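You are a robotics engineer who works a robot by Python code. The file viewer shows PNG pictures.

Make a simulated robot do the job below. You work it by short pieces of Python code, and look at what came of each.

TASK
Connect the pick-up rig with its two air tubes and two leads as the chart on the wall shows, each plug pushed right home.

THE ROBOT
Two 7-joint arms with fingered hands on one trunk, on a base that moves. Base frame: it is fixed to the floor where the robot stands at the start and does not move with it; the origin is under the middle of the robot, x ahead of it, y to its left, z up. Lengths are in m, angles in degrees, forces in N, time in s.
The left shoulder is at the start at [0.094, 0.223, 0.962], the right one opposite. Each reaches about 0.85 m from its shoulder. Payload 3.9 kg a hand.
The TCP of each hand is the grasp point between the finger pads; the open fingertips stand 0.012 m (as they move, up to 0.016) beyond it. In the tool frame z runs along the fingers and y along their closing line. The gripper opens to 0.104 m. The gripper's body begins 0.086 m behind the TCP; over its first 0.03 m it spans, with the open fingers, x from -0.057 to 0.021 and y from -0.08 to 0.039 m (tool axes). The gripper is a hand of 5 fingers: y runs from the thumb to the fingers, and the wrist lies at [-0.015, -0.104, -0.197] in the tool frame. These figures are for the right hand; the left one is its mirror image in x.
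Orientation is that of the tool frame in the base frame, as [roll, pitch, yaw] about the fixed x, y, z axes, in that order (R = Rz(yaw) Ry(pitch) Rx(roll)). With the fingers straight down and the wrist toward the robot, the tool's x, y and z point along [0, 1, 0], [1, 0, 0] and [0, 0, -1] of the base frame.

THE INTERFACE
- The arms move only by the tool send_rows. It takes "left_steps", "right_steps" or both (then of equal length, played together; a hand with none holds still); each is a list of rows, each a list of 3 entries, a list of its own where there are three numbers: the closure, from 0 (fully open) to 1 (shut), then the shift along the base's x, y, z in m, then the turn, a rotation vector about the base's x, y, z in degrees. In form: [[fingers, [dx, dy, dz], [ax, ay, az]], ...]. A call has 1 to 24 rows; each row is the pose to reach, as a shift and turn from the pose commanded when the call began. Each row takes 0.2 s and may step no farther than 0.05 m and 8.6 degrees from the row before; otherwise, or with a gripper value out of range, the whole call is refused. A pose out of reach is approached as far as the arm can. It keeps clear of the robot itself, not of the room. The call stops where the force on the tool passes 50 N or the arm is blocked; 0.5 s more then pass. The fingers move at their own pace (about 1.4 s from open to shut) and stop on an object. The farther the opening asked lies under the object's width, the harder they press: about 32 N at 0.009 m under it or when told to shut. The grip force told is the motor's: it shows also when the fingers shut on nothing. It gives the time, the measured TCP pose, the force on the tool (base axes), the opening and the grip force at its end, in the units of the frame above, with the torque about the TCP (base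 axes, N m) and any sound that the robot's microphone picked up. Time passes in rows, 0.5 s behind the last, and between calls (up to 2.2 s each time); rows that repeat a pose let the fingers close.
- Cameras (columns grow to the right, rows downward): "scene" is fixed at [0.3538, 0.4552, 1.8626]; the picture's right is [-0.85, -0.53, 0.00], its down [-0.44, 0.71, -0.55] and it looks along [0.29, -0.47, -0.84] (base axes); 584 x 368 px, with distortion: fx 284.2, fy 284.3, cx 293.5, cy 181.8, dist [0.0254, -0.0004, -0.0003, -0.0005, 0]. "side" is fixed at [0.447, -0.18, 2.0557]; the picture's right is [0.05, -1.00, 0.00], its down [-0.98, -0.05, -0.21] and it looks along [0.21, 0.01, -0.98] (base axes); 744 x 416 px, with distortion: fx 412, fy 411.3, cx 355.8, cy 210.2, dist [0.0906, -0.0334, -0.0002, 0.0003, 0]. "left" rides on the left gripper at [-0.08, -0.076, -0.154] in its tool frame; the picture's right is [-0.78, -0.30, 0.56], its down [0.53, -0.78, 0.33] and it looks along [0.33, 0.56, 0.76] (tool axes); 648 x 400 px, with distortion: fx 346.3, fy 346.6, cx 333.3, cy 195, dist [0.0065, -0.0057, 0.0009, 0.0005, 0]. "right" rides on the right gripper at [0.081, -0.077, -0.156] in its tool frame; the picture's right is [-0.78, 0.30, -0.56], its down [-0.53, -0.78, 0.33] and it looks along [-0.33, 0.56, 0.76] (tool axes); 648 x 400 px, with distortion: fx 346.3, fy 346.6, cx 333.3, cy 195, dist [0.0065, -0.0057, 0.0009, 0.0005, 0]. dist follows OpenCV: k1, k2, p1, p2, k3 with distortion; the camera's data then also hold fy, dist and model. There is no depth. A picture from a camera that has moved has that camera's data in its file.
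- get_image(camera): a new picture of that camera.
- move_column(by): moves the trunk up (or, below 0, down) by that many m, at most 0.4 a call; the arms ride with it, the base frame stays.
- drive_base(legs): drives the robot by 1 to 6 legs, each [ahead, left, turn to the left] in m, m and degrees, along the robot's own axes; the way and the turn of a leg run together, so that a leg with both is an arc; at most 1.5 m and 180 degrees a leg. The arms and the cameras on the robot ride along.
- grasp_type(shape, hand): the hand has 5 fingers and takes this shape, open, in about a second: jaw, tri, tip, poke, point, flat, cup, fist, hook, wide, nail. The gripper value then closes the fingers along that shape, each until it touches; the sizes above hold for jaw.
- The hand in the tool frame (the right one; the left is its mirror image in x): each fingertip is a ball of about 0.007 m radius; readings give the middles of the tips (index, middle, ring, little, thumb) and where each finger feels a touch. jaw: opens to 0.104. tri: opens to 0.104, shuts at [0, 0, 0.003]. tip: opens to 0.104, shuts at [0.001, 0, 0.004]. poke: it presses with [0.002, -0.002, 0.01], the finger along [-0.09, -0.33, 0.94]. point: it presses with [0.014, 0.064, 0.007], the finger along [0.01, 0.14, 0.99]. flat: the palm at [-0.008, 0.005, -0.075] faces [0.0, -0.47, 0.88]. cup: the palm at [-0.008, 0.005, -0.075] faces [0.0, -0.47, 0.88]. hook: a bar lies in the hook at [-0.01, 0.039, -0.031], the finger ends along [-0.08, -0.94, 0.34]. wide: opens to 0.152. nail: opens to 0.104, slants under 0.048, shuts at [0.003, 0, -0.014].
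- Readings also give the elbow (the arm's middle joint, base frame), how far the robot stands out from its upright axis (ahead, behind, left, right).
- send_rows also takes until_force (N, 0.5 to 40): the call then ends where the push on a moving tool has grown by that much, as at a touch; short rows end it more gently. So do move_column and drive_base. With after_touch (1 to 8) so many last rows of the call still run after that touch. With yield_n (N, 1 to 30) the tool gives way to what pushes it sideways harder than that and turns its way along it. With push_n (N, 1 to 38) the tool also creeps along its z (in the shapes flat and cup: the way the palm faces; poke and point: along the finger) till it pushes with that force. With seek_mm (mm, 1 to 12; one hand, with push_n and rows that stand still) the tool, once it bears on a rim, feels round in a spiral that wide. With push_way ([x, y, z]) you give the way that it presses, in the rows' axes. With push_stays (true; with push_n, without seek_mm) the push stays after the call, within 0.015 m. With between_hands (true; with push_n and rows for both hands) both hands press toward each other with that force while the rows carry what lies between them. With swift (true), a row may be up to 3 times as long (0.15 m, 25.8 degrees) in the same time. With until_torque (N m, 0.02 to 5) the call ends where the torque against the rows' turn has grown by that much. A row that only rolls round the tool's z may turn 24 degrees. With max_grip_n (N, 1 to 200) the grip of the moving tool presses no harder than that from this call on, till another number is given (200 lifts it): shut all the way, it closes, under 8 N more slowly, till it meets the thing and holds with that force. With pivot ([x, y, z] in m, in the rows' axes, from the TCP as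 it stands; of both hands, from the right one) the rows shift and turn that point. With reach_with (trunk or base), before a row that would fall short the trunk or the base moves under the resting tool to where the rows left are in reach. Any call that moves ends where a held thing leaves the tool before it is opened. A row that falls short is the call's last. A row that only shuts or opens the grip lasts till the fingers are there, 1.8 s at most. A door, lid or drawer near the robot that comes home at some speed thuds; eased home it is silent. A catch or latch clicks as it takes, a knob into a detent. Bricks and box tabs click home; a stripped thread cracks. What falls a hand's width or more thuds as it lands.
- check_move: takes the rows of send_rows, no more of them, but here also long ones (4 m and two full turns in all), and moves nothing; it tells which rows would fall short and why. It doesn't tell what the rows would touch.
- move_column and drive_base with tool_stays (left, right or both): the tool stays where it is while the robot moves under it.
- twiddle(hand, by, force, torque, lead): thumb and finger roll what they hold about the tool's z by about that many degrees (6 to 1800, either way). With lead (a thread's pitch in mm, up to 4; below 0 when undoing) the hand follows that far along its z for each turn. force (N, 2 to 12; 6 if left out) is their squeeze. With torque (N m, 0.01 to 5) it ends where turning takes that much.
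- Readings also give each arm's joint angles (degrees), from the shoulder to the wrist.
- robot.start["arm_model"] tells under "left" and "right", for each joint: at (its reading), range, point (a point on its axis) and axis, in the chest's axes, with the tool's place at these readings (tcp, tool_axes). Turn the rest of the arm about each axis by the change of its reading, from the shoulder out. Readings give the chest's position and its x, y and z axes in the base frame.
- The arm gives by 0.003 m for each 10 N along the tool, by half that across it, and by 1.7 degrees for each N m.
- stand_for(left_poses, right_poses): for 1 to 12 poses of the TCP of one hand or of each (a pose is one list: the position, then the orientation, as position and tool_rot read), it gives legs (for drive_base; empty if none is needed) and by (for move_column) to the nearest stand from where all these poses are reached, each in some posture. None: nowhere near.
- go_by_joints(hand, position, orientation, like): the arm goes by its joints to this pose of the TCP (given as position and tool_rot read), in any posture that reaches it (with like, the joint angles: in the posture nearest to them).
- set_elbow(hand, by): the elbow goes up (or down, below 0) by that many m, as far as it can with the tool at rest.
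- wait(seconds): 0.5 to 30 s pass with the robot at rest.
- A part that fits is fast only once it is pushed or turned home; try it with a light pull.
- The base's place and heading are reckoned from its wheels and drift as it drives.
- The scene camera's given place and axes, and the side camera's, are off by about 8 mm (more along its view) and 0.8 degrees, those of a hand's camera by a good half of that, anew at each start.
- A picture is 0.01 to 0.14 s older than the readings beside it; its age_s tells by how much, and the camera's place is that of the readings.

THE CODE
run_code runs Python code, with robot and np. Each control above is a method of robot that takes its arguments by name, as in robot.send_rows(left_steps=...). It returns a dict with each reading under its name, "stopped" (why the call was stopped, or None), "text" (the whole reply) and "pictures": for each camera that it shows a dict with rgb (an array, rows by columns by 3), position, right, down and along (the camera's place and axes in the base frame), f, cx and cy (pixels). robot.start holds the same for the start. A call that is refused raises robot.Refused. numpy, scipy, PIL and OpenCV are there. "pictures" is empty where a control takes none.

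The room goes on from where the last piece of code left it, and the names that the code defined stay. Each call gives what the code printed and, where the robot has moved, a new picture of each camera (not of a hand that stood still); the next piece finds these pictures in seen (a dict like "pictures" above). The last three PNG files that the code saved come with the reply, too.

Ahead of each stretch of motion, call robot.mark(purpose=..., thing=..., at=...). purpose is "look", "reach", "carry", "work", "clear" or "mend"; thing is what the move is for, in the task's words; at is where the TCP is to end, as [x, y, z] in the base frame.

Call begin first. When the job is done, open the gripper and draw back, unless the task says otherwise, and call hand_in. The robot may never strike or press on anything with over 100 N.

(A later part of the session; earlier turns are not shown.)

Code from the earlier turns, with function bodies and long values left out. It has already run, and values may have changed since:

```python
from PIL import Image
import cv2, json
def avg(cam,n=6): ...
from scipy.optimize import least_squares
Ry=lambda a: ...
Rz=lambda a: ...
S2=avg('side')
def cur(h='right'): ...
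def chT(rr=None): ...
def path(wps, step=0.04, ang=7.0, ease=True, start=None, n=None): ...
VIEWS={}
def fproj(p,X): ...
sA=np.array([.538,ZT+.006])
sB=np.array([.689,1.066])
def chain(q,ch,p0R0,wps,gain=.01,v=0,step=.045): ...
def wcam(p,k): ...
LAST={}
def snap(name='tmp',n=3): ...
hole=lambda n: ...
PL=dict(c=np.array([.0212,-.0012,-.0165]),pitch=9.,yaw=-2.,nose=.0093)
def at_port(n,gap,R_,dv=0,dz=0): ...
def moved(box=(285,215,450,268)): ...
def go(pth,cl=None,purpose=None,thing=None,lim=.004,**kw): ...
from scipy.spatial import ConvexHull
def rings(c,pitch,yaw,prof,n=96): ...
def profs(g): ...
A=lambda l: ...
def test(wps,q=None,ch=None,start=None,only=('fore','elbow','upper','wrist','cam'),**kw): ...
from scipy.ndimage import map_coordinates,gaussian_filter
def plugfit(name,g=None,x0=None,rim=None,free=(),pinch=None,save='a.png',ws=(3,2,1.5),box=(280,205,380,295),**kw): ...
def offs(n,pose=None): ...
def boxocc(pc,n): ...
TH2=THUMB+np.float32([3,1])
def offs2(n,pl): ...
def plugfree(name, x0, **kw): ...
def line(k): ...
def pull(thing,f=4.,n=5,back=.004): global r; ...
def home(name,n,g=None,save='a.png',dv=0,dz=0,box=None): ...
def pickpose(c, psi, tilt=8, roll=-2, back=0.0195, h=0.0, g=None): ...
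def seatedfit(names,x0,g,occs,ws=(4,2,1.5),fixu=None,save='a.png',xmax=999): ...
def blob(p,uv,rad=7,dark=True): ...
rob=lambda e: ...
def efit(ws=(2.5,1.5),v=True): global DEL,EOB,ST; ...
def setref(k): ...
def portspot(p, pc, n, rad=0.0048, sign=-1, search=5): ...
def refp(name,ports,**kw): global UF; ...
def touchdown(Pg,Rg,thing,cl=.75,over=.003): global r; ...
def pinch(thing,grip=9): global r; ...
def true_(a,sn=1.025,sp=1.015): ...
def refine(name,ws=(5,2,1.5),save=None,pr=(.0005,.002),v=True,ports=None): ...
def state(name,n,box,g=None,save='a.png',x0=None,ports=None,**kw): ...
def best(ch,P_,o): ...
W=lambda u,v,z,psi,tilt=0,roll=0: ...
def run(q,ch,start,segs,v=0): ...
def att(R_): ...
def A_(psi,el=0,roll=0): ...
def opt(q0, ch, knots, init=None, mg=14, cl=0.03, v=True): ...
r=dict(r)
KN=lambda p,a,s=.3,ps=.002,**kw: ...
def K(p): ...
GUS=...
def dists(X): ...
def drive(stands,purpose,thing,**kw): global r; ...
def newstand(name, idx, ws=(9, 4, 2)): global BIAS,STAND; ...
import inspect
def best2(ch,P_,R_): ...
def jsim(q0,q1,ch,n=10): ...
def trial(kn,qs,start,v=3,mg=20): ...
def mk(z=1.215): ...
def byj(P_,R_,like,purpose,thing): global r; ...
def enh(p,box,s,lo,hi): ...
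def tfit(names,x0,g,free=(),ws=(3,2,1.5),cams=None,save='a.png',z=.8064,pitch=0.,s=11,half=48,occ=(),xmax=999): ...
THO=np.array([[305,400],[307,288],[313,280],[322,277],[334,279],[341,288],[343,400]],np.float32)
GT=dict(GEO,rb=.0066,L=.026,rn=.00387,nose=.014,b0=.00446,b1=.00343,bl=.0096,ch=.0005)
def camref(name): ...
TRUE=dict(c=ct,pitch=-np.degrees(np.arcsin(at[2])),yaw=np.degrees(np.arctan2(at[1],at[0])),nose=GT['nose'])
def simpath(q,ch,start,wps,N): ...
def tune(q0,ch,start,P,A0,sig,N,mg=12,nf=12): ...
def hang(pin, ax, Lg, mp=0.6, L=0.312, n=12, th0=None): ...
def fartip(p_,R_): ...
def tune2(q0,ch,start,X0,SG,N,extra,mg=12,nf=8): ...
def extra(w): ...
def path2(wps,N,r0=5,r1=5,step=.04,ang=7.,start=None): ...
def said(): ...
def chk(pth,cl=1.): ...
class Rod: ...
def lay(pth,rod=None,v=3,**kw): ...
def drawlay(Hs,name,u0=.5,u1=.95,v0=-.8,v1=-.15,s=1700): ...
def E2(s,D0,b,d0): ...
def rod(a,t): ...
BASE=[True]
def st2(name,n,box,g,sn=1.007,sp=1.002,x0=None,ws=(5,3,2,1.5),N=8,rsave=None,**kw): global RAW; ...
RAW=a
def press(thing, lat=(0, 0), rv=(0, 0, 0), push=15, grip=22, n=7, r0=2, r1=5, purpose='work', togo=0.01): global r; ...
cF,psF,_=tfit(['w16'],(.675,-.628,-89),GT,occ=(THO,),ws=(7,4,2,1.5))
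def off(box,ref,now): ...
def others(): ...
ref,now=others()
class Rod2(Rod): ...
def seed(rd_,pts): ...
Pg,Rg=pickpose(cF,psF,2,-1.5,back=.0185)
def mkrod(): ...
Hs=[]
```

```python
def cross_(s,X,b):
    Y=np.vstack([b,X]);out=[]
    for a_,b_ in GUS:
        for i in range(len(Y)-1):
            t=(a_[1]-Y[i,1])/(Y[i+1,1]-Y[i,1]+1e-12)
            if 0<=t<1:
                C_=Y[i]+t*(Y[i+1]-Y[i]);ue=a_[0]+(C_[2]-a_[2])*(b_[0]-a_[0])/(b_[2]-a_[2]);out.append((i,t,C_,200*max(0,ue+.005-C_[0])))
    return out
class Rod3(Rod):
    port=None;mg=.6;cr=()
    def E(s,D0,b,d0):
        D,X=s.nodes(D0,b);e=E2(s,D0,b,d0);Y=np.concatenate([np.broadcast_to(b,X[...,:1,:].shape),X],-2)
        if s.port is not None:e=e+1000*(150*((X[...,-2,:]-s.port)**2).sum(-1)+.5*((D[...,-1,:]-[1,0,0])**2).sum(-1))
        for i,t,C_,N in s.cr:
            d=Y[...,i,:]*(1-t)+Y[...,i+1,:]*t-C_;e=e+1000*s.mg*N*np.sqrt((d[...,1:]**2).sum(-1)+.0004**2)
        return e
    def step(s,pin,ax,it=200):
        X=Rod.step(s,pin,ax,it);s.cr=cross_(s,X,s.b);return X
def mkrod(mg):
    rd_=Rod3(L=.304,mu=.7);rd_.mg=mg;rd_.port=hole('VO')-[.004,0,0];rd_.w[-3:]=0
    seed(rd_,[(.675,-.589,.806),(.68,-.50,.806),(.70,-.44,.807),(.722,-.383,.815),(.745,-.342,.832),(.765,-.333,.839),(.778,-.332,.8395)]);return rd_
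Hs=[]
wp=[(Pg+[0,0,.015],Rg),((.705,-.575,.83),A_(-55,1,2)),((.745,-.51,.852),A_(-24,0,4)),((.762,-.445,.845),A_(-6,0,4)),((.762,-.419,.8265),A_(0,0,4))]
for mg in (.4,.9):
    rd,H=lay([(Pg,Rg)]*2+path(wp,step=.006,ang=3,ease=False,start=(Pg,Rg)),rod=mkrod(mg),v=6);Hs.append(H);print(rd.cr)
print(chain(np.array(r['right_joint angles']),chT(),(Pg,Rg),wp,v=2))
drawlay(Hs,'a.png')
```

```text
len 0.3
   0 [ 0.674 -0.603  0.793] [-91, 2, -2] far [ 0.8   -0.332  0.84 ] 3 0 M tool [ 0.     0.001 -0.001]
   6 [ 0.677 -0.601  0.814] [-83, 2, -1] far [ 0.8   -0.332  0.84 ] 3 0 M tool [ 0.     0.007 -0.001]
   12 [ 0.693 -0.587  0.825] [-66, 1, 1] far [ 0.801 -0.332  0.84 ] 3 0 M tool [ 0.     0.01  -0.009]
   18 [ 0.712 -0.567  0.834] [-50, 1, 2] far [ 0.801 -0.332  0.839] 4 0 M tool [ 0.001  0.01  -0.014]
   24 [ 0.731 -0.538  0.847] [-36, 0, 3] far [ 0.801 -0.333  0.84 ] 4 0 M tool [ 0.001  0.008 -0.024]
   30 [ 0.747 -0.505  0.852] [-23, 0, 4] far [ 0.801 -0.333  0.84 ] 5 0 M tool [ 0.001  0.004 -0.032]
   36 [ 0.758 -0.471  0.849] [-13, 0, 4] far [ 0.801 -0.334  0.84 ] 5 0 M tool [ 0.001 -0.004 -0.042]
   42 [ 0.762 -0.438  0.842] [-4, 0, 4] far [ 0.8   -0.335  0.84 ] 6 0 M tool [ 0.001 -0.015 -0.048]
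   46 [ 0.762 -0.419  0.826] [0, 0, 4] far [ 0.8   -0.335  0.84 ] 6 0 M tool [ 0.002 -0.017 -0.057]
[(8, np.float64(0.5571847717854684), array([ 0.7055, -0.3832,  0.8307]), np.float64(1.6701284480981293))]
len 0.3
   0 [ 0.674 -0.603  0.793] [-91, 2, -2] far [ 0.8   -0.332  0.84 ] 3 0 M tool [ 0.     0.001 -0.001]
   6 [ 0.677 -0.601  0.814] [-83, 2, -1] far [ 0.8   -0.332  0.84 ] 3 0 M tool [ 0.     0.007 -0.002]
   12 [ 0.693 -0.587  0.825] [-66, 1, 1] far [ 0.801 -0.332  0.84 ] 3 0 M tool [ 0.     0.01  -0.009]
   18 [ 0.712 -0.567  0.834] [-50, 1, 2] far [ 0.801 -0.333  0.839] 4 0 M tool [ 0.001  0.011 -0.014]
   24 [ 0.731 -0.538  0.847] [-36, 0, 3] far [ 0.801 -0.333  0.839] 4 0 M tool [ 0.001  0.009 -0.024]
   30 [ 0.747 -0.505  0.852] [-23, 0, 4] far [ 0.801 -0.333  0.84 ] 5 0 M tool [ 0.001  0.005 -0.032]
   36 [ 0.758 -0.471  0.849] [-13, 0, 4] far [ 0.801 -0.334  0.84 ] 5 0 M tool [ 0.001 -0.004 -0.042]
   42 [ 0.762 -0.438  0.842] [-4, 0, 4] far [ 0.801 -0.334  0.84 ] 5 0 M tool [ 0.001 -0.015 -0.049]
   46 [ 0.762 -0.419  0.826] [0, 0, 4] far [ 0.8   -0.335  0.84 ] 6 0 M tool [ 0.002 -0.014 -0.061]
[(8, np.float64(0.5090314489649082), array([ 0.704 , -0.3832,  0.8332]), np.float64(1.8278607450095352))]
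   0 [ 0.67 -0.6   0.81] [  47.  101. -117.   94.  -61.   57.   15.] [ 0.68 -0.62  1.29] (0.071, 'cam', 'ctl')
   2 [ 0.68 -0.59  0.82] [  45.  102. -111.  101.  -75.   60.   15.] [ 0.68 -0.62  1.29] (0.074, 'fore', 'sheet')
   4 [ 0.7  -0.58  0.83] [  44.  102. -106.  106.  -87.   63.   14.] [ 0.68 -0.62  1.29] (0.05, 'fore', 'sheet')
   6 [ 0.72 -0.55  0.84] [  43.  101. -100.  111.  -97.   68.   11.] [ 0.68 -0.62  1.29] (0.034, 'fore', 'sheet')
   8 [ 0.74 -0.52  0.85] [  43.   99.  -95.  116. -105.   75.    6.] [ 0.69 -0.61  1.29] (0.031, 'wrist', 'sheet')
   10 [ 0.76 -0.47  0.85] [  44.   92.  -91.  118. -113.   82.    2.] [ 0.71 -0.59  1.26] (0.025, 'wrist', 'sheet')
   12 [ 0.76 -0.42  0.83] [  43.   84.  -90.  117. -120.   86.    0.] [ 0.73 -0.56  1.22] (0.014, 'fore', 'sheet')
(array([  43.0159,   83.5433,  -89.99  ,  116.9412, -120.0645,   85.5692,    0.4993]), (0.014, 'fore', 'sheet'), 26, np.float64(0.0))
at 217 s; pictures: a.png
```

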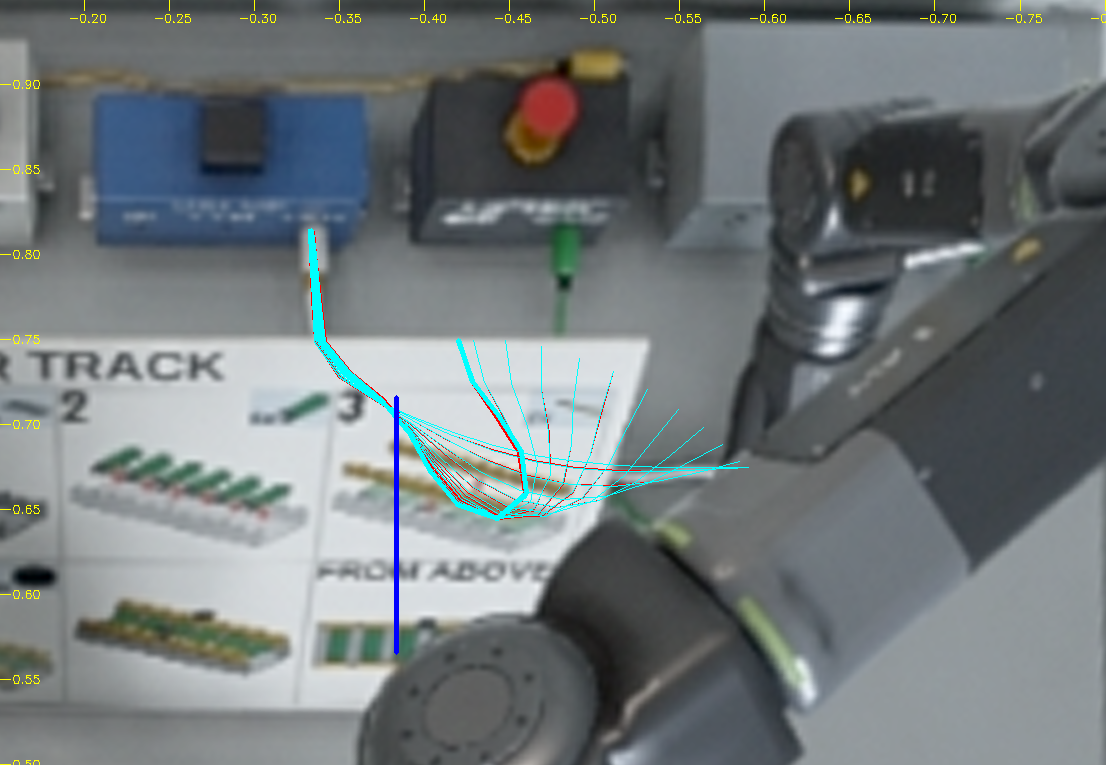

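```python
def truth(name,x0,g,z=.8064,sn=None):
    # the pinched plug while it still lies on the table: its place in the hand
    global RAW,TRUE
    snap(name,12);camref(name);c_,ps_,_=tfit([name],x0,g,occ=(TH2,),xmax=363,save=None,ws=(5,3,2,1.5),z=z)
    P_,R_=LAST['ref'];ct=R_.T@(c_-P_);at=R_.T@Rz(ps_)@[1,0,0];TRUE=dict(c=ct,pitch=-np.degrees(np.arcsin(at[2])),yaw=np.degrees(np.arctan2(at[1],at[0])),nose=g['nose']);print('   table says',ct.round(4),round(TRUE['pitch'],1),round(TRUE['yaw'],1),'tip',(ct+at*g['nose']).round(4))
    RAW,_=plugfit(name,g,np.r_[ct,TRUE['pitch'],TRUE['yaw']],occ=(TH2,),xmax=363,box=(270,200,380,295),ws=(2,1.5));PL.update(TRUE)
camref('w16');Pg,Rg=pickpose(cF,psF,1,-1,back=.0185);Rg=Rz(2.5)@Rg
touchdown(Pg,Rg,'white tube, second plug');pinch('white tube, second plug',grip=9)
truth('w17',(cF[0],cF[1],psF),GT)
```

```text
ref [ 0.6745 -0.6081  0.8112] [-89, 2, -2] readings [ 0.6749 -0.6085  0.8107]
t 218.3 stopped stopped in row 5 (right hand): the force on the tool changed by as much as was asked; the commanded pose now lies on the row's line, as far along as the tool got | pos [0.711, -0.5547, 0.7917] T [ 0.6737 -0.5995  0.7917] rot [179.1, -0.8, -84.3] F [0.4, 0.7, 1.8] w 0.0258 0.1 q [47.1, 97.9, -120.5, 91.9, -57.6, 53.8, 10.9] el [0.7279, -0.5609, 1.274] chest [0.2962, -0.222, 1.264]
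    right_touch : [[0.0061, 0.0163, -0.0068], None, None, None, None]
    right joints allow a turn about the tool's z of : [210.0, -110.0]
    stopped in row 5 (right hand) : the force on the tool changed by as much as was asked; the commanded pose now lies on the row's line, as far along as the tool got
   now [ 0.674  -0.6027  0.7917] aim [ 0.6745 -0.6029  0.7899] elbow [ 0.69 -0.61  1.28] (0.061, 'wrist', 'ctl')
t 220.2 stopped None | pos [0.7108, -0.5544, 0.7915] T [ 0.6735 -0.5992  0.7915] rot [179.0, -0.9, -84.5] F [-0.4, -0.1, 3.6] w 0.009 9.2 q [47.1, 97.8, -120.5, 91.8, -57.5, 53.8, 10.9] el [0.729, -0.5612, 1.2745] chest [0.296, -0.2219, 1.264]
    right_touch : [[0.0044, 0.0079, -0.0137], None, None, None, [0.0013, -0.0075, -0.0148]]
    right joints allow a turn about the tool's z of : [210.0, -110.0]
   ref [ 0.6745 -0.6026  0.7918] [-88, 1, -1] readings [ 0.6739 -0.6024  0.7915]
['w17'] front [ 0.6752 -0.6256  0.8064] psi -88.7 {} rms 0.76
   table says [ 0.0232  0.0002 -0.0143] -0.8 0.4 tip [ 0.0372  0.0002 -0.0141]
w17 c [ 0.023   0.0005 -0.0136] pitch -2.7(0.7) yaw 1.4 {} at pinch [ 0.0028  0.     -0.0146] felt [ 0.0028 -0.0009 -0.0146] tip [ 0.037   0.0008 -0.0129] rms 0.74
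at 220 s; pictures: scene, right, side, a.png
```

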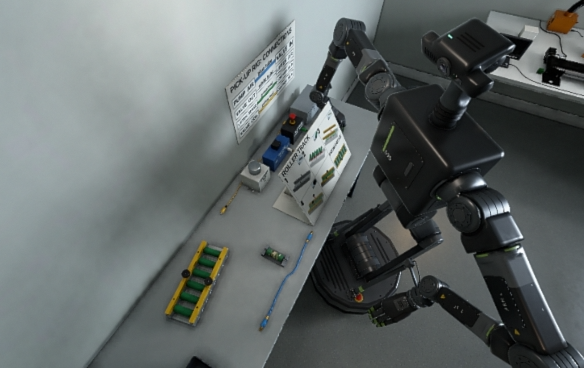

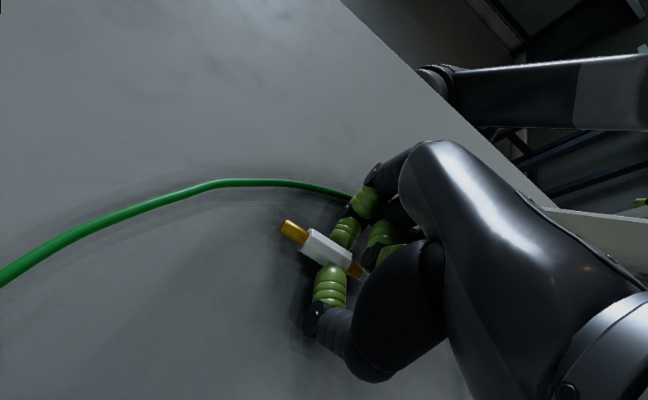

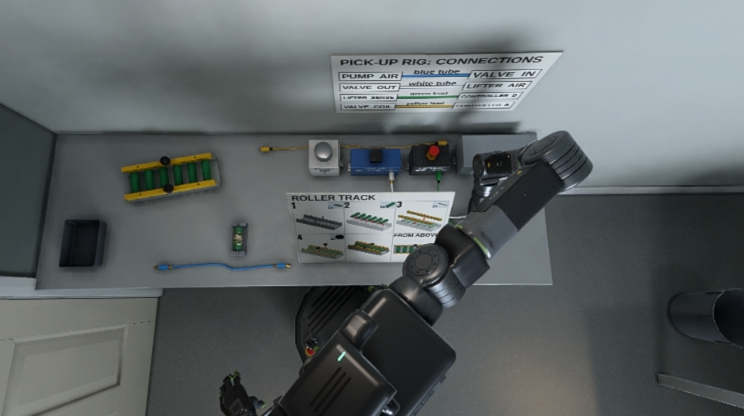

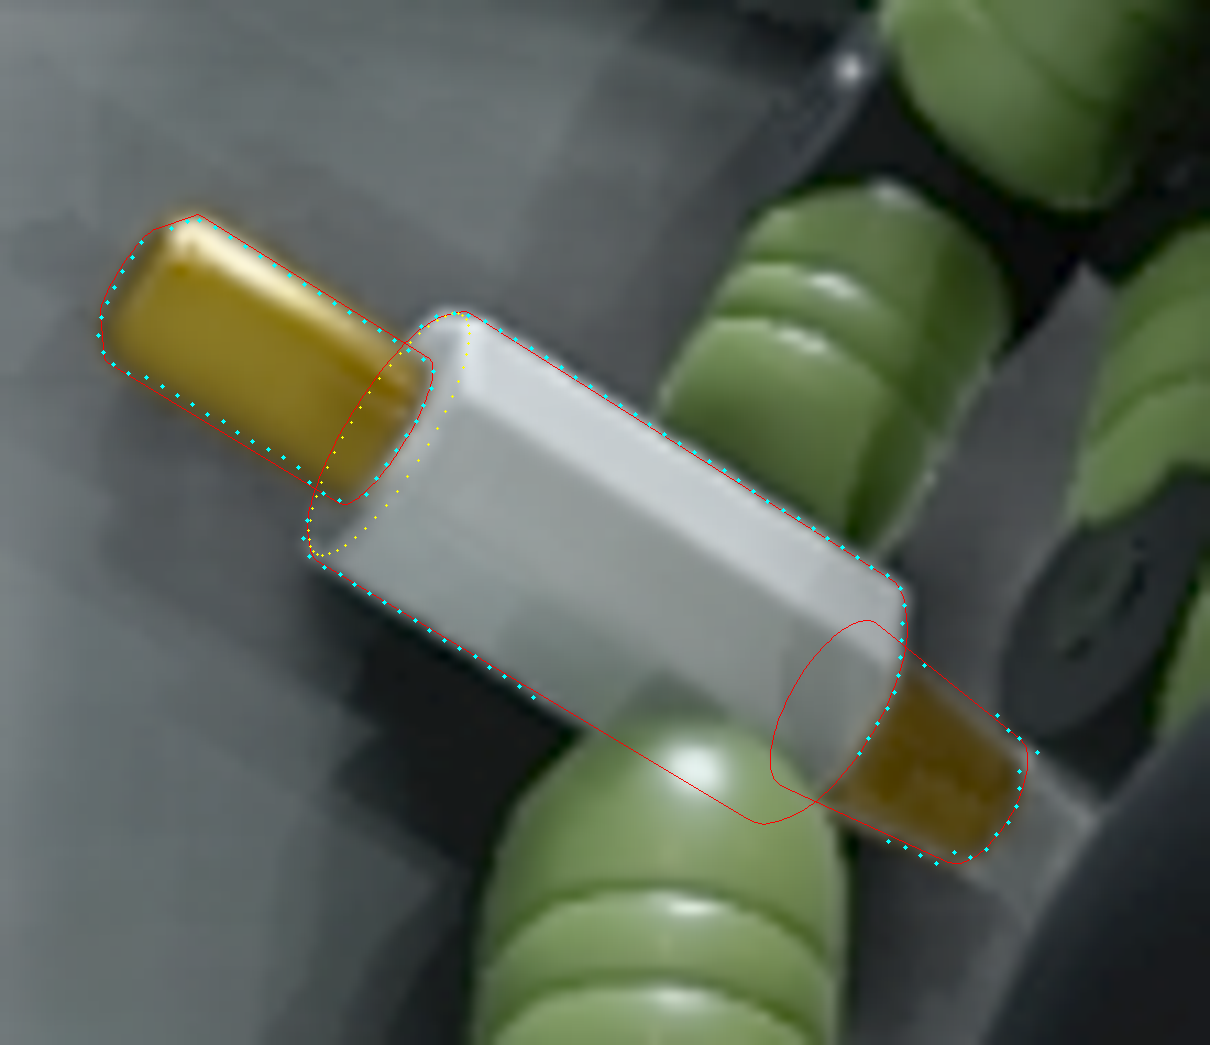

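```python
PL.update(c=np.array([.023,-.003,-.0138]),pitch=-1.,yaw=-8.)
Ri=A_(-8,.5,5);Pi=at_port('LA',.012,Ri);print(Pi);P_,R_=cur()
wp=[(P_+[0,0,.016],R_),((.705,-.575,.832),A_(-57,1,2)),((.745,-.51,.855),A_(-28,0,4)),((.758,-.448,.849),A_(-13,0,5)),(Pi,Ri)]
test(wp);pth=path2(wp,17,2,4,ang=6,step=.03);go(pth,[1.]*len(pth),'carry','white tube to LIFTER AIR',max_grip_n=16);said()
a=st2('w18','LA','lifter',GT,sn=1.003,sp=1.0,x0=np.r_[PL['c'],PL['pitch'],PL['yaw']],ws=(5,3,2,1.5),rsave='b.png')
```

```text
[ 0.7584 -0.4178  0.8252]
   rows 14 q [  43.   84.  -89.  116. -116.   84.    6.] el [ 0.73 -0.56  1.22] (0.02, 'fore', 'sheet') (0.02, 'fore', 'sheet') miss 0.000
   max step 0.028 turn 6.2
t 224.7 stopped None | pos [0.7832, -0.3641, 0.8258] T [ 0.758  -0.4139  0.8258] rot [-174.7, -0.3, -4.3] F [-0.1, -0.4, 0.3] w 0.0066 16.0 q [45.1, 84.2, -91.8, 116.0, -115.7, 83.3, 5.7] el [0.7699, -0.511, 1.227] chest [0.2961, -0.2214, 1.2656]
    right_touch : [[0.0038, 0.005, -0.0138], None, None, None, [0.0045, -0.0082, -0.0154]]
    right joints allow a turn about the tool's z of : [210.0, -60.0]
   now [ 0.7587 -0.4173  0.8258] aim [ 0.7584 -0.4178  0.8252] elbow [ 0.73 -0.56  1.23] (0.02, 'fore', 'sheet')
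    []
w18 TCP [ 0.7586 -0.4179  0.8255] vs readings [-0.7 -0.3 -0.5] sd [0.1 0.1 0.2] rot [0.02 0.05 0.1 ] [('v000', 12, 0.1), ('v200', 20, -0.1), ('v210', 17, -0.0), ('l010', 14, -0.1), ('l101', 10, 0.1), ('l111', 11, 0.0), ('l201', 19, 0.2), ('l211', 19, 0.0)] {}
w18 c [ 0.0232  0.0004 -0.0131] pitch 1.6(0.9) yaw 0.6 {} at pinch [ 0.0041  0.0002 -0.0126] felt [ 0.0041 -0.002  -0.0143] tip [ 0.0372  0.0006 -0.0135] rms 1.04
   nose-hole mm [-12.3  -5.9  -0.8] pinch [-46.   -0.5  -1.4] plug up 1.0 left -9.1
at 225 s; pictures: scene, right, side, b.png, a.png
```

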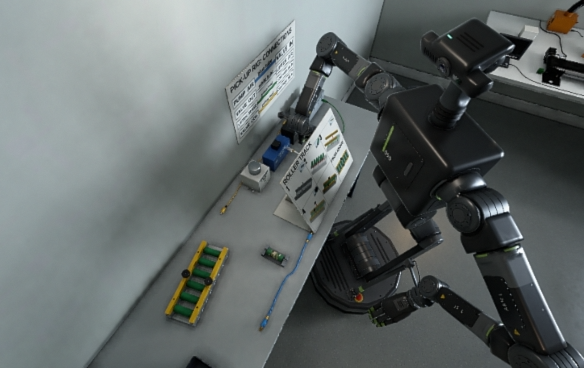

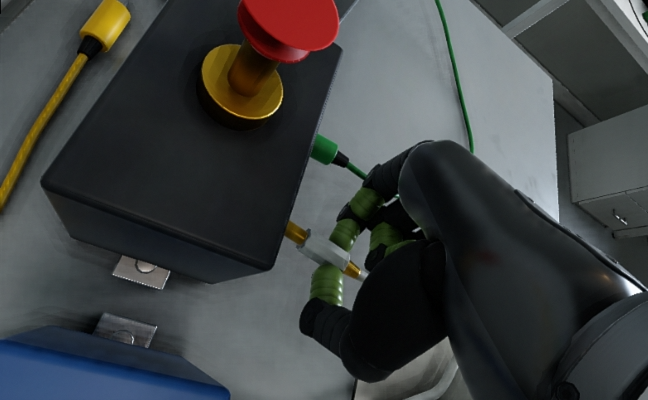

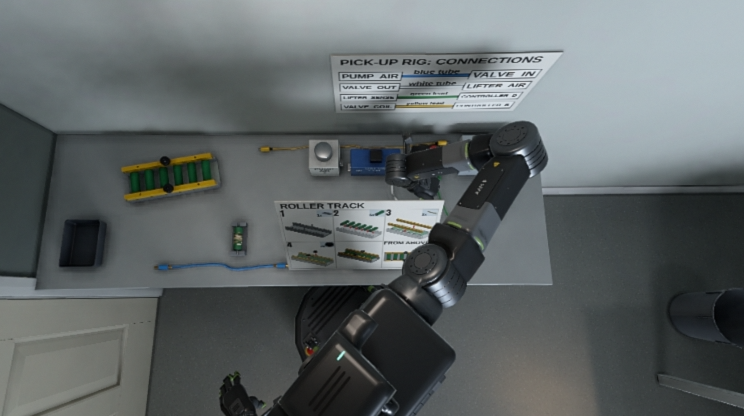

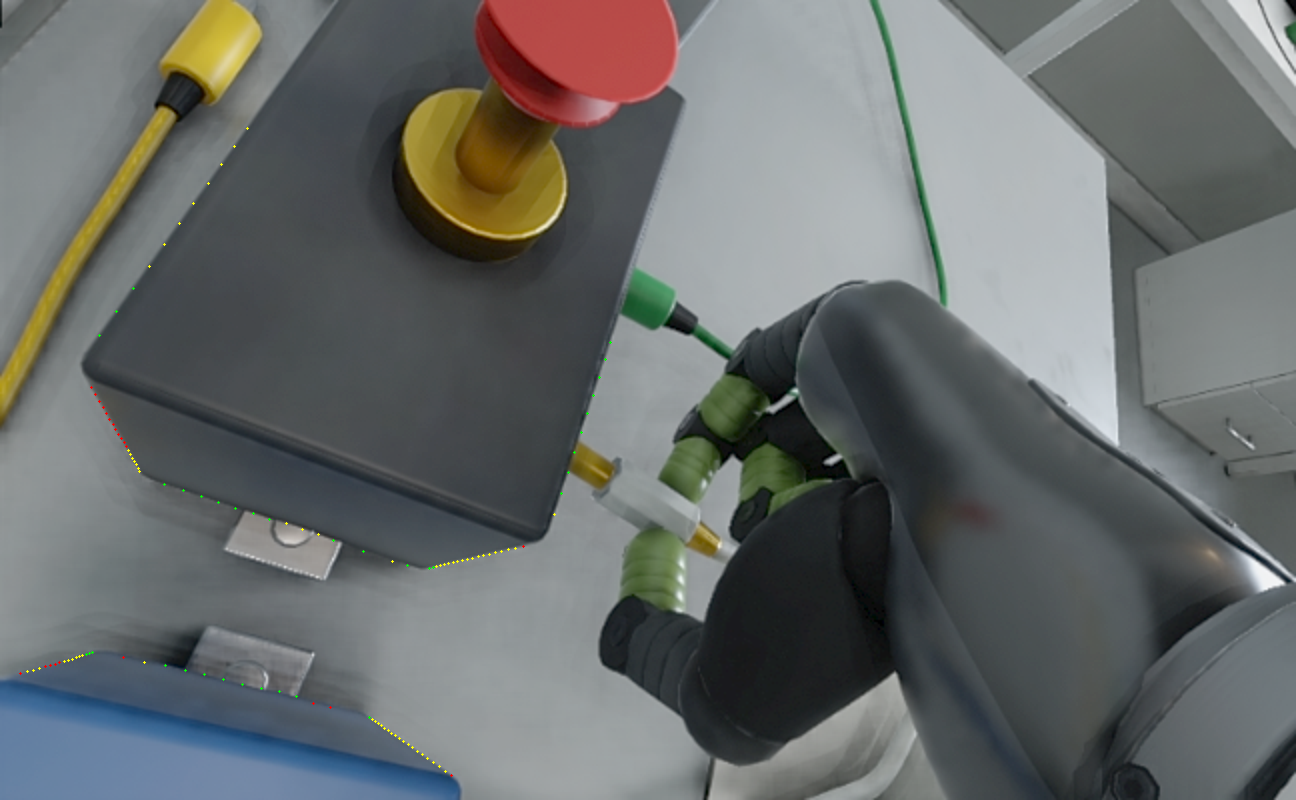

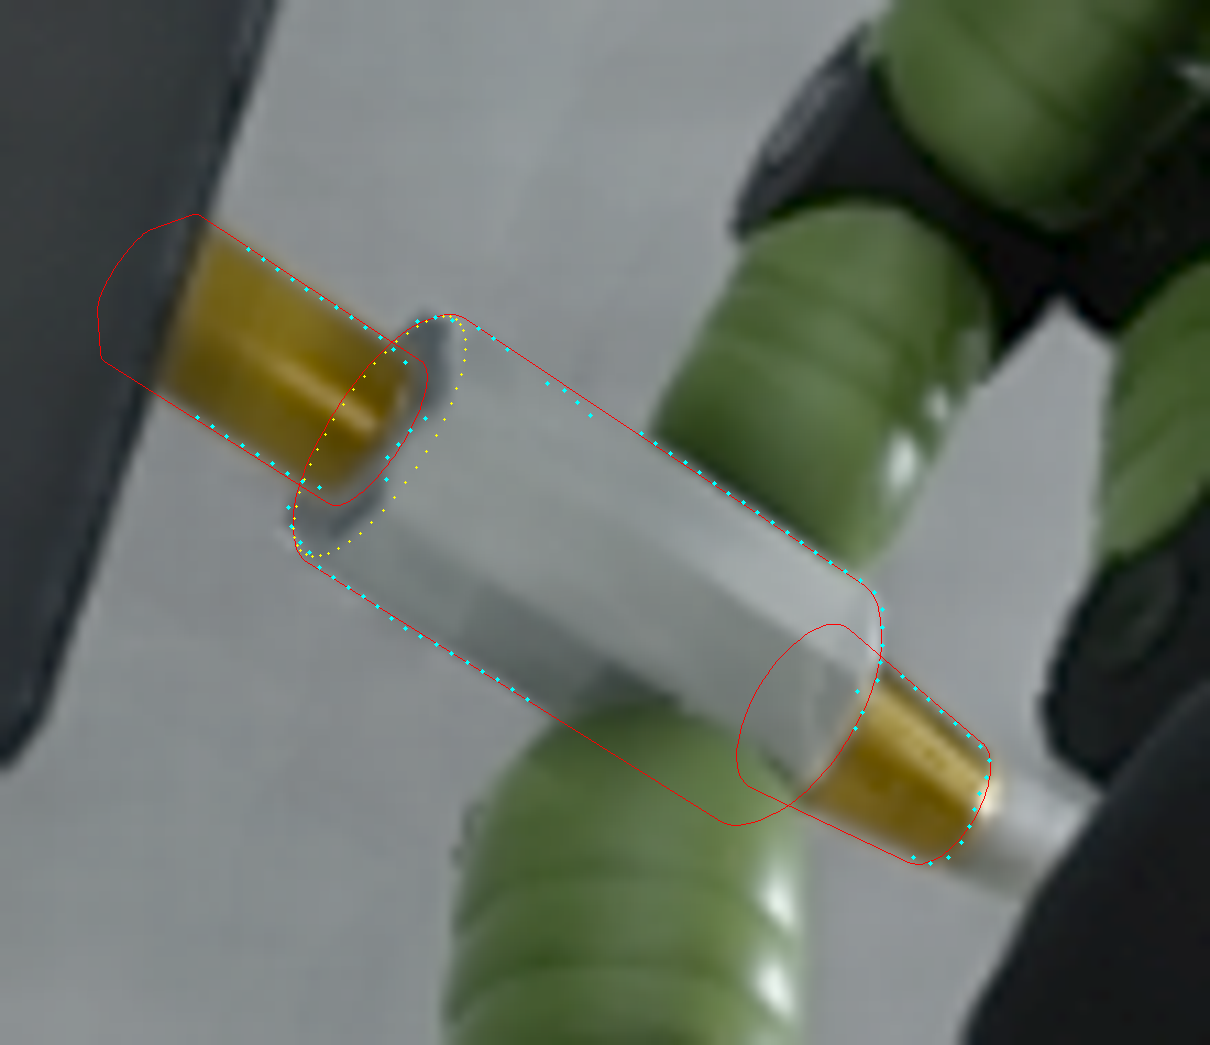

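```python
print(sA,sB)
def sheetpts(n=60):
    t,v=np.meshgrid(np.linspace(.03,.97,n),np.linspace(-.46,-.052,int(n*1.4)),indexing='ij');return np.c_[(sA[0]+t*(sB[0]-sA[0])).ravel(),v.ravel(),(sA[1]+t*(sB[1]-sA[1])).ravel()]
SC0=np.array([.635,-.257,0])
def mv(X,x):return (X-SC0)@Rz(x[2]).T+SC0+[x[0],x[1],0]
def hp(im):
    g=im.astype(np.float32).mean(2);b=gaussian_filter(g,5);return gaussian_filter(g/(b+8),.7)
def sheetmove(x0=(0,0,0),save='a.png'):
    pn=avg('side',6);cR=wcam(S2,'S');cN=wcam(pn,'S');X=sheetpts();A_i=hp(S2['rgb']);B_i=hp(pn['rgb']);ref=map_coordinates(A_i,fproj(cR,X).T[::-1],order=1);gN=pn['rgb'].mean(2)
    def res(x):
        uv=fproj(cN,mv(X,x));return map_coordinates(B_i,uv.T[::-1],order=1)-ref
    bestx=min(([x0[0]+a,x0[1]+b,x0[2]+c] for a in np.arange(-.012,.0121,.003) for b in np.arange(-.012,.0121,.003) for c in(-2,-1,0,1,2)),key=lambda x:np.minimum(abs(res(x)),.15).mean())
    x=least_squares(res,bestx,loss='cauchy',f_scale=.05,x_scale=[.001,.001,.2]).x
    print('sheet moved by u %.4f v %.4f turn %.1f  -> %.4f'%(*x,np.hypot(*x[:2])),'corners',[round(float(np.linalg.norm(mv(np.array([[u,v,0.]]),x)-[u,v,0])),4) for u in(.538,.733) for v in(-.045,-.467)])
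    if save:
        box=(250,125,490,295);s=5;im=np.array(Image.fromarray(pn['rgb']).crop(box).resize((240*s,170*s),Image.BICUBIC));C4=np.array([[sA[0],-.045,sA[1]],[sB[0],-.045,sB[1]],[sB[0],-.467,sB[1]],[sA[0],-.467,sA[1]]])
        for Y,col in((C4,(255,255,0)),(mv(C4,x),(255,0,0))):cv2.polylines(im,[((fproj(cN,Y)+.5-box[:2])*s).round().astype(np.int32)],True,col,1)
        Image.fromarray(im).save(save)
    return x
SX=sheetmove((-.025,.03,-1))
pS=avg('scene',4);Image.fromarray(pS['rgb']).crop((230,80,380,270)).resize((900,1140),Image.BICUBIC).save('b.png')
```

```text
[0.538  0.8056] [0.689 1.066]
sheet moved by u -0.0251 v 0.0295 turn -0.8  -> 0.0387 corners [0.038, 0.0416, 0.0359, 0.0397]
at 228 s; pictures: a.png, b.png
```

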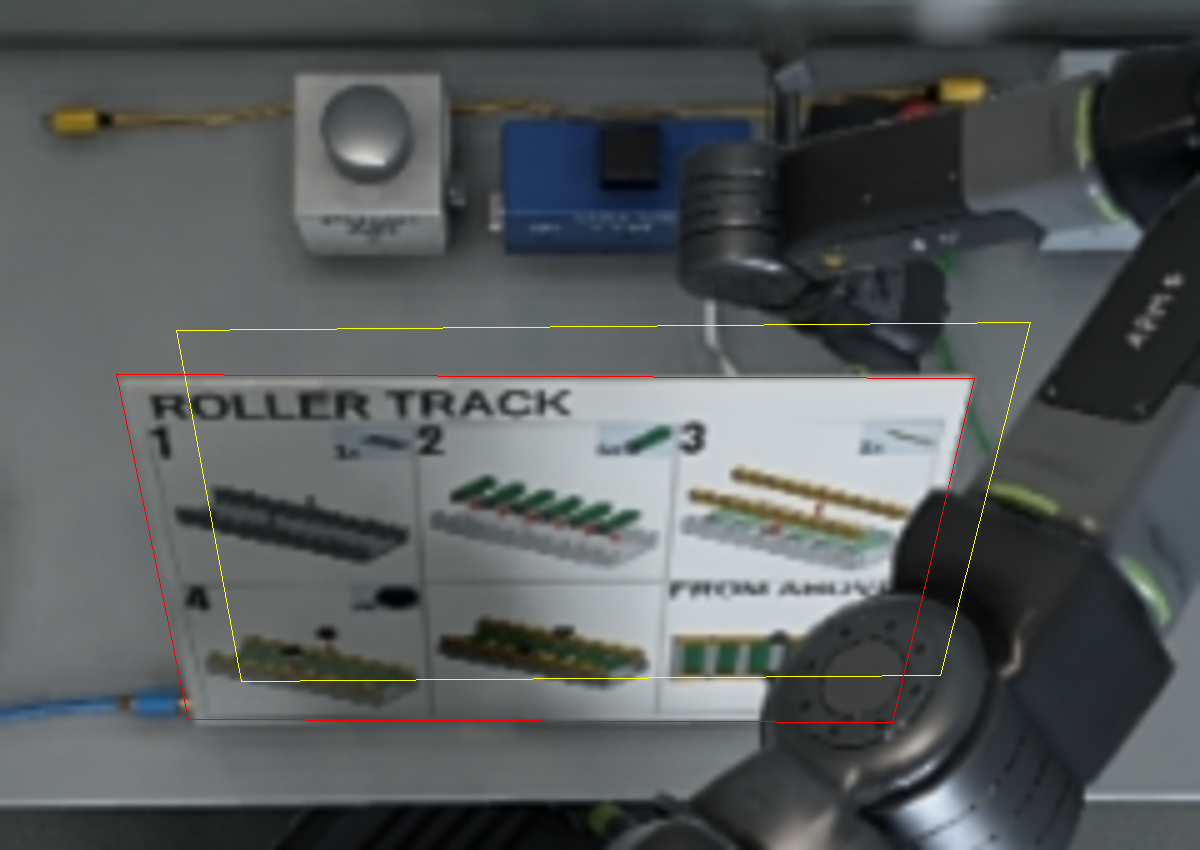

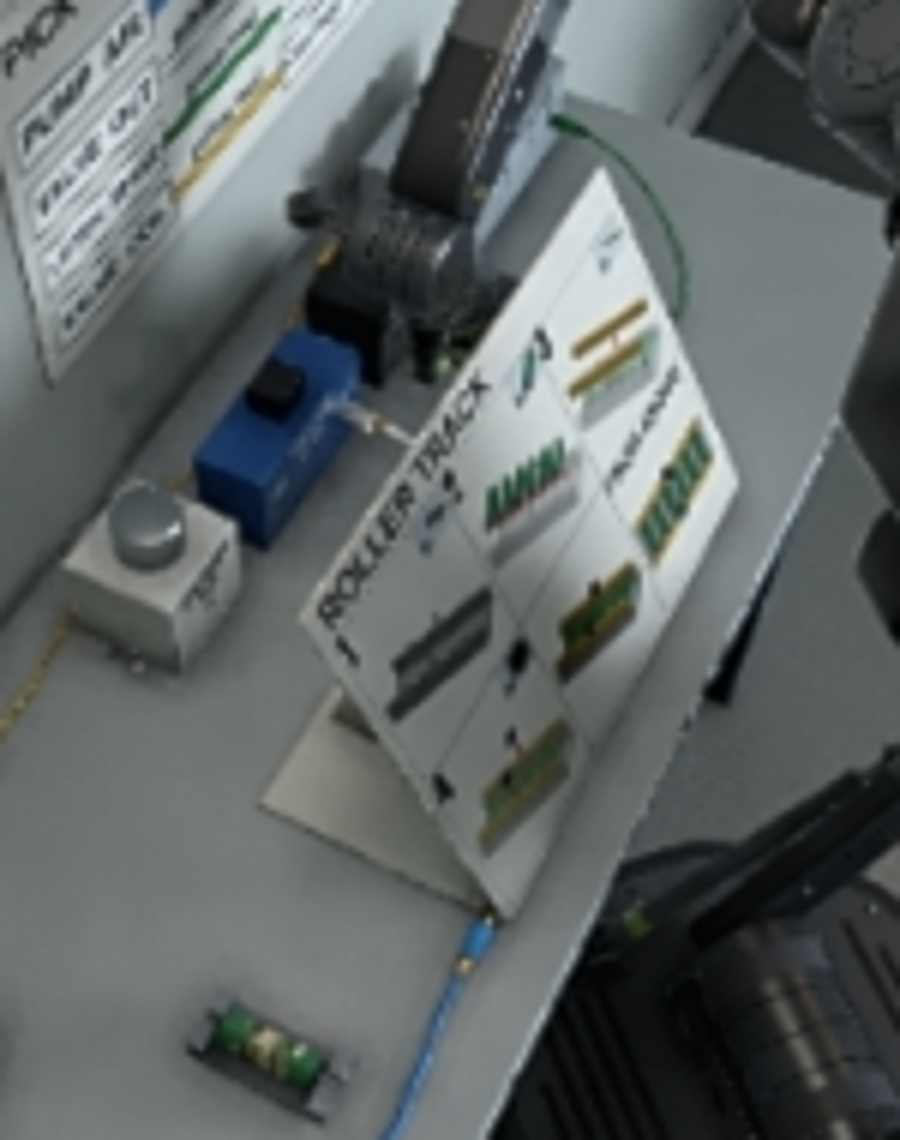

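```python
def plugmeas(p,tc,c,pitch,yaw,g,w=2.,occ=(),thr=3,xmax=366):
    im=gaussian_filter(255*(p['rgb']/255.)**.8,(.4,.4,0));hs={}
    for k,pf in profs(g).items():
        uv=fproj(tc,rings(c,pitch,yaw,pf));hs[k]=uv[ConvexHull(uv).vertices].astype(np.float32)
    out={};ax=Rz(yaw)@Ry(pitch)@[1,0,0];front=(tc['position']-c)@ax>0
    for k,h in hs.items():
        hh=np.vstack([h,h[:1]]);s=np.r_[0,np.cumsum(np.linalg.norm(np.diff(hh,axis=0),axis=1))];ss=np.arange(0,s[-1],1.6);F=lambda t:np.c_[np.interp(t%s[-1],s,hh[:,0]),np.interp(t%s[-1],s,hh[:,1])];U=F(ss);Tg=F(ss+.6)-F(ss-.6);Tg/=np.linalg.norm(Tg,axis=1)[:,None];L=[]
        for uv,tg in zip(U,Tg):
            t_=(float(uv[0]),float(uv[1]))
            if uv[0]>xmax or any(cv2.pointPolygonTest(o,t_,True)>-1.5 for o in occ):continue
            ins=[j for j in hs if j!=k and cv2.pointPolygonTest(hs[j],t_,True)>-1.5];root=k=='nose' and ins==['body'] and front and BASE[0]
            if ins and not root and not(k=='body' and ins==['boot'] and front):continue
            nr=np.array([-tg[1],tg[0]]);nr*=np.sign(nr@(uv-h.mean(0)));sv=np.arange(-w-.5,w+.51,.125);pts=uv+sv[:,None,None]*nr+np.array([-.7,0,.7])[None,:,None]*tg
            pr=np.stack([map_coordinates(im[...,ch],[pts[...,1],pts[...,0]],order=3,prefilter=False).mean(1) for ch in range(3)],1);d=pr[8:]-pr[:-8];gr=np.linalg.norm(d,axis=1)/1.73
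            if g.get('brass') and(k in('nose','boot')):gr=(d[:,2]-d[:,0])*.8
            elif g.get('brass') and ins:gr=(d[:,0]-d[:,2])*.8
            j=gr.argmax()
            if gr[j]<thr or j in(0,len(gr)-1):continue
            ww=np.clip(gr-.7*gr[j],0,None)*(abs(np.arange(len(gr))-j)<10);L.append(uv+nr*(ww@sv[4:-4]/ww.sum()))
        if L:out[k]=np.array(L)
    return out
GB=dict(GT,brass=1)
for k,x0 in (('w4',(.6898,.0401,-93.2)),('w17',(.6752,-.6256,-88.7))):
    _=tfit([k],x0,GB,free=('rb','rn','nose','L','b0','b1','bl'),occ=(TH2,),xmax=363,save=None)
for k,x0 in (('w2',(.6882,.0414,-94.7)),('w16',(.6753,-.6246,-90.6)),('w3',(.6888,.0401,-94.5))):
    _=tfit([k],x0,GB,free=('rb','rn','nose','L','b0','b1','bl'),occ=(THO,),xmax=363,save='b.png')
```

```text
['w4'] front [0.6898 0.0399 0.8064] psi -93.1 {'rb': 0.00655, 'rn': 0.00363, 'nose': 0.01322, 'L': 0.02617, 'b0': 0.0042, 'b1': 0.00267, 'bl': 0.00983} rms 0.41
['w17'] front [ 0.6751 -0.626   0.8064] psi -89.4 {'rb': 0.0067, 'rn': 0.00381, 'nose': 0.01318, 'L': 0.02637, 'b0': 0.00434, 'b1': 0.00271, 'bl': 0.0102} rms 0.58
['w2'] front [0.6883 0.0414 0.8064] psi -94.4 {'rb': 0.0066, 'rn': 0.00364, 'nose': 0.01324, 'L': 0.02631, 'b0': 0.00427, 'b1': 0.00258, 'bl': 0.00985} rms 0.39
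['w16'] front [ 0.6752 -0.625   0.8064] psi -91.1 {'rb': 0.00675, 'rn': 0.00382, 'nose': 0.01324, 'L': 0.02648, 'b0': 0.00437, 'b1': 0.00256, 'bl': 0.00996} rms 0.50
['w3'] front [0.6888 0.0398 0.8064] psi -94.5 {'rb': 0.00668, 'rn': 0.00367, 'nose': 0.01338, 'L': 0.02635, 'b0': 0.00425, 'b1': 0.00254, 'bl': 0.00997} rms 0.49
at 228 s; pictures: b.png
```

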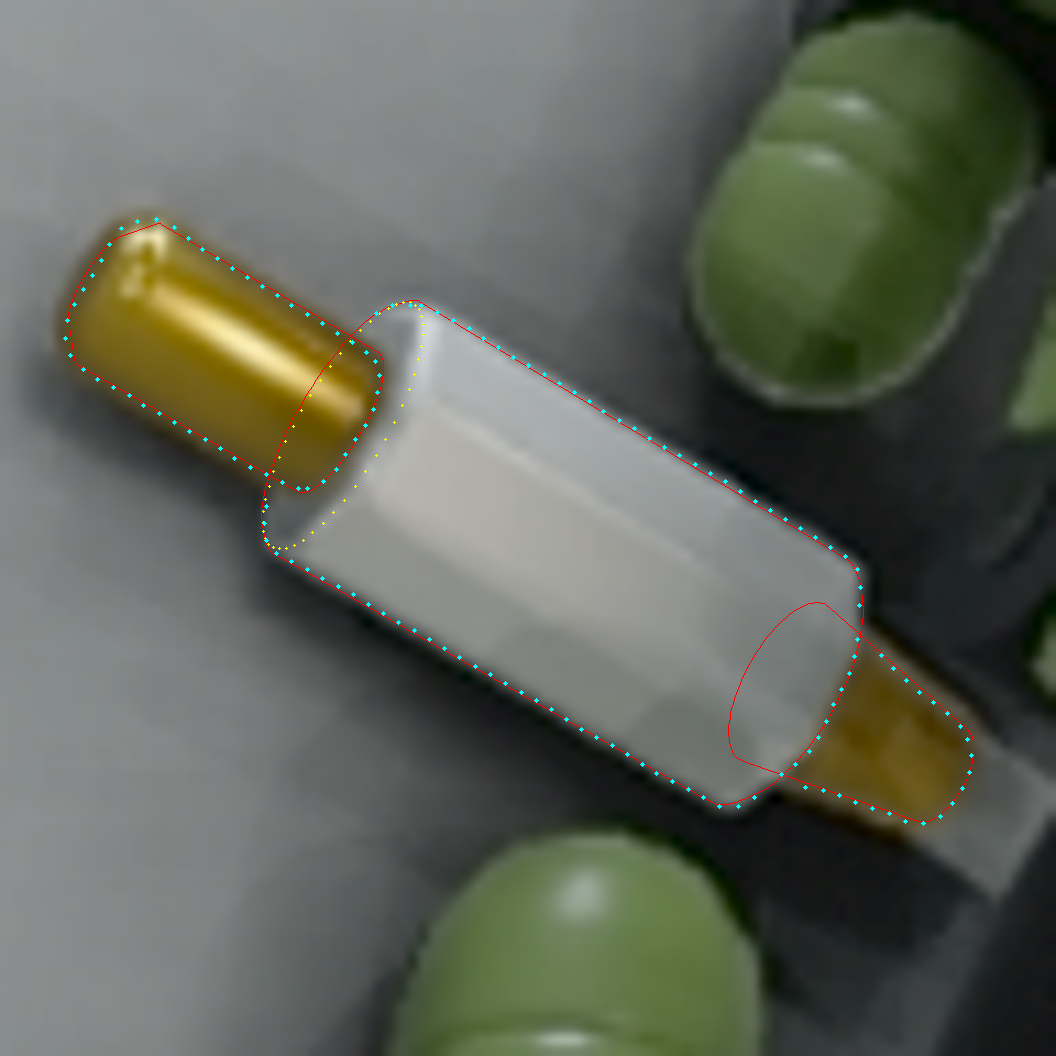

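```python
GB.update(rb=.00667,rn=.00372,nose=.01325,L=.02633,b0=.00429,b1=.00262,bl=.00997)
for k,x0 in (('w4',np.r_[.0231,-.0013,-.0136,-1,-2]),('w17',np.r_[.0232,.0002,-.0143,-.8,.4])):
    _=plugfit(k,GB,x0,occ=(TH2,),xmax=363,box=(270,200,380,295),ws=(2,1.5),save=None)
_=plugfit('w10',GB,np.r_[.0251,-.0054,-.0174,6.9,-10.6],occ=(TH2,boxocc(VIEWS['w10']['pc'],'valve')),xmax=363,box=(270,200,380,295),ws=(2,1.5),save='b.png')
print(r['right_fingertips'],r['right_touch'])
a,_=plugfit('w18',GB,np.r_[.024,-.0003,-.0145,1,0],occ=(TH2,boxocc(VIEWS['w18']['pc'],'lifter')),xmax=363,box=(270,200,380,295),ws=(3,2,1.5))
RAW=a;PL.update(a);PL['nose']=.014;offs2('LA',PL)
```

```text
w4 c [ 0.0225 -0.0003 -0.0116] pitch -2.2(0.7) yaw -1.5 {} at pinch [ 0.0037  0.0002 -0.0123] felt [ 0.0036 -0.0007 -0.014 ] tip [ 0.0357 -0.0007 -0.0111] rms 0.53
w17 c [ 0.0235  0.0003 -0.0141] pitch -1.8(0.7) yaw 1.5 {} at pinch [ 0.0028 -0.0002 -0.0148] felt [ 0.0028 -0.0009 -0.0146] tip [ 0.0368  0.0007 -0.0137] rms 0.63
w10 c [ 0.0241 -0.0043 -0.0151] pitch 5.3(0.7) yaw -10.6 {} at pinch [ 0.0029 -0.0004 -0.0131] felt [ 0.0029 -0.0013 -0.0145] tip [ 0.0371 -0.0068 -0.0163] rms 0.77
[[0.0041, 0.0089, -0.0132], [-0.0079, -0.0032, -0.0579], [-0.0256, -0.0038, -0.0655], [-0.0369, -0.0059, -0.0693], [0.0041, -0.0135, -0.0149]] [[0.0038, 0.005, -0.0138], None, None, None, [0.0045, -0.0082, -0.0154]]
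w18 c [ 0.0229  0.0016 -0.0109] pitch -2.0(0.8) yaw 2.6 {} at pinch [ 0.0041  0.0008 -0.0116] felt [ 0.0041 -0.002  -0.0143] tip [ 0.0362  0.0022 -0.0105] rms 1.10
   nose-hole mm [-12.7  -7.   -3.6] pinch [-46.   -0.9  -2.4] plug up -2.0 left -10.3
at 228 s; pictures: b.png, a.png
```

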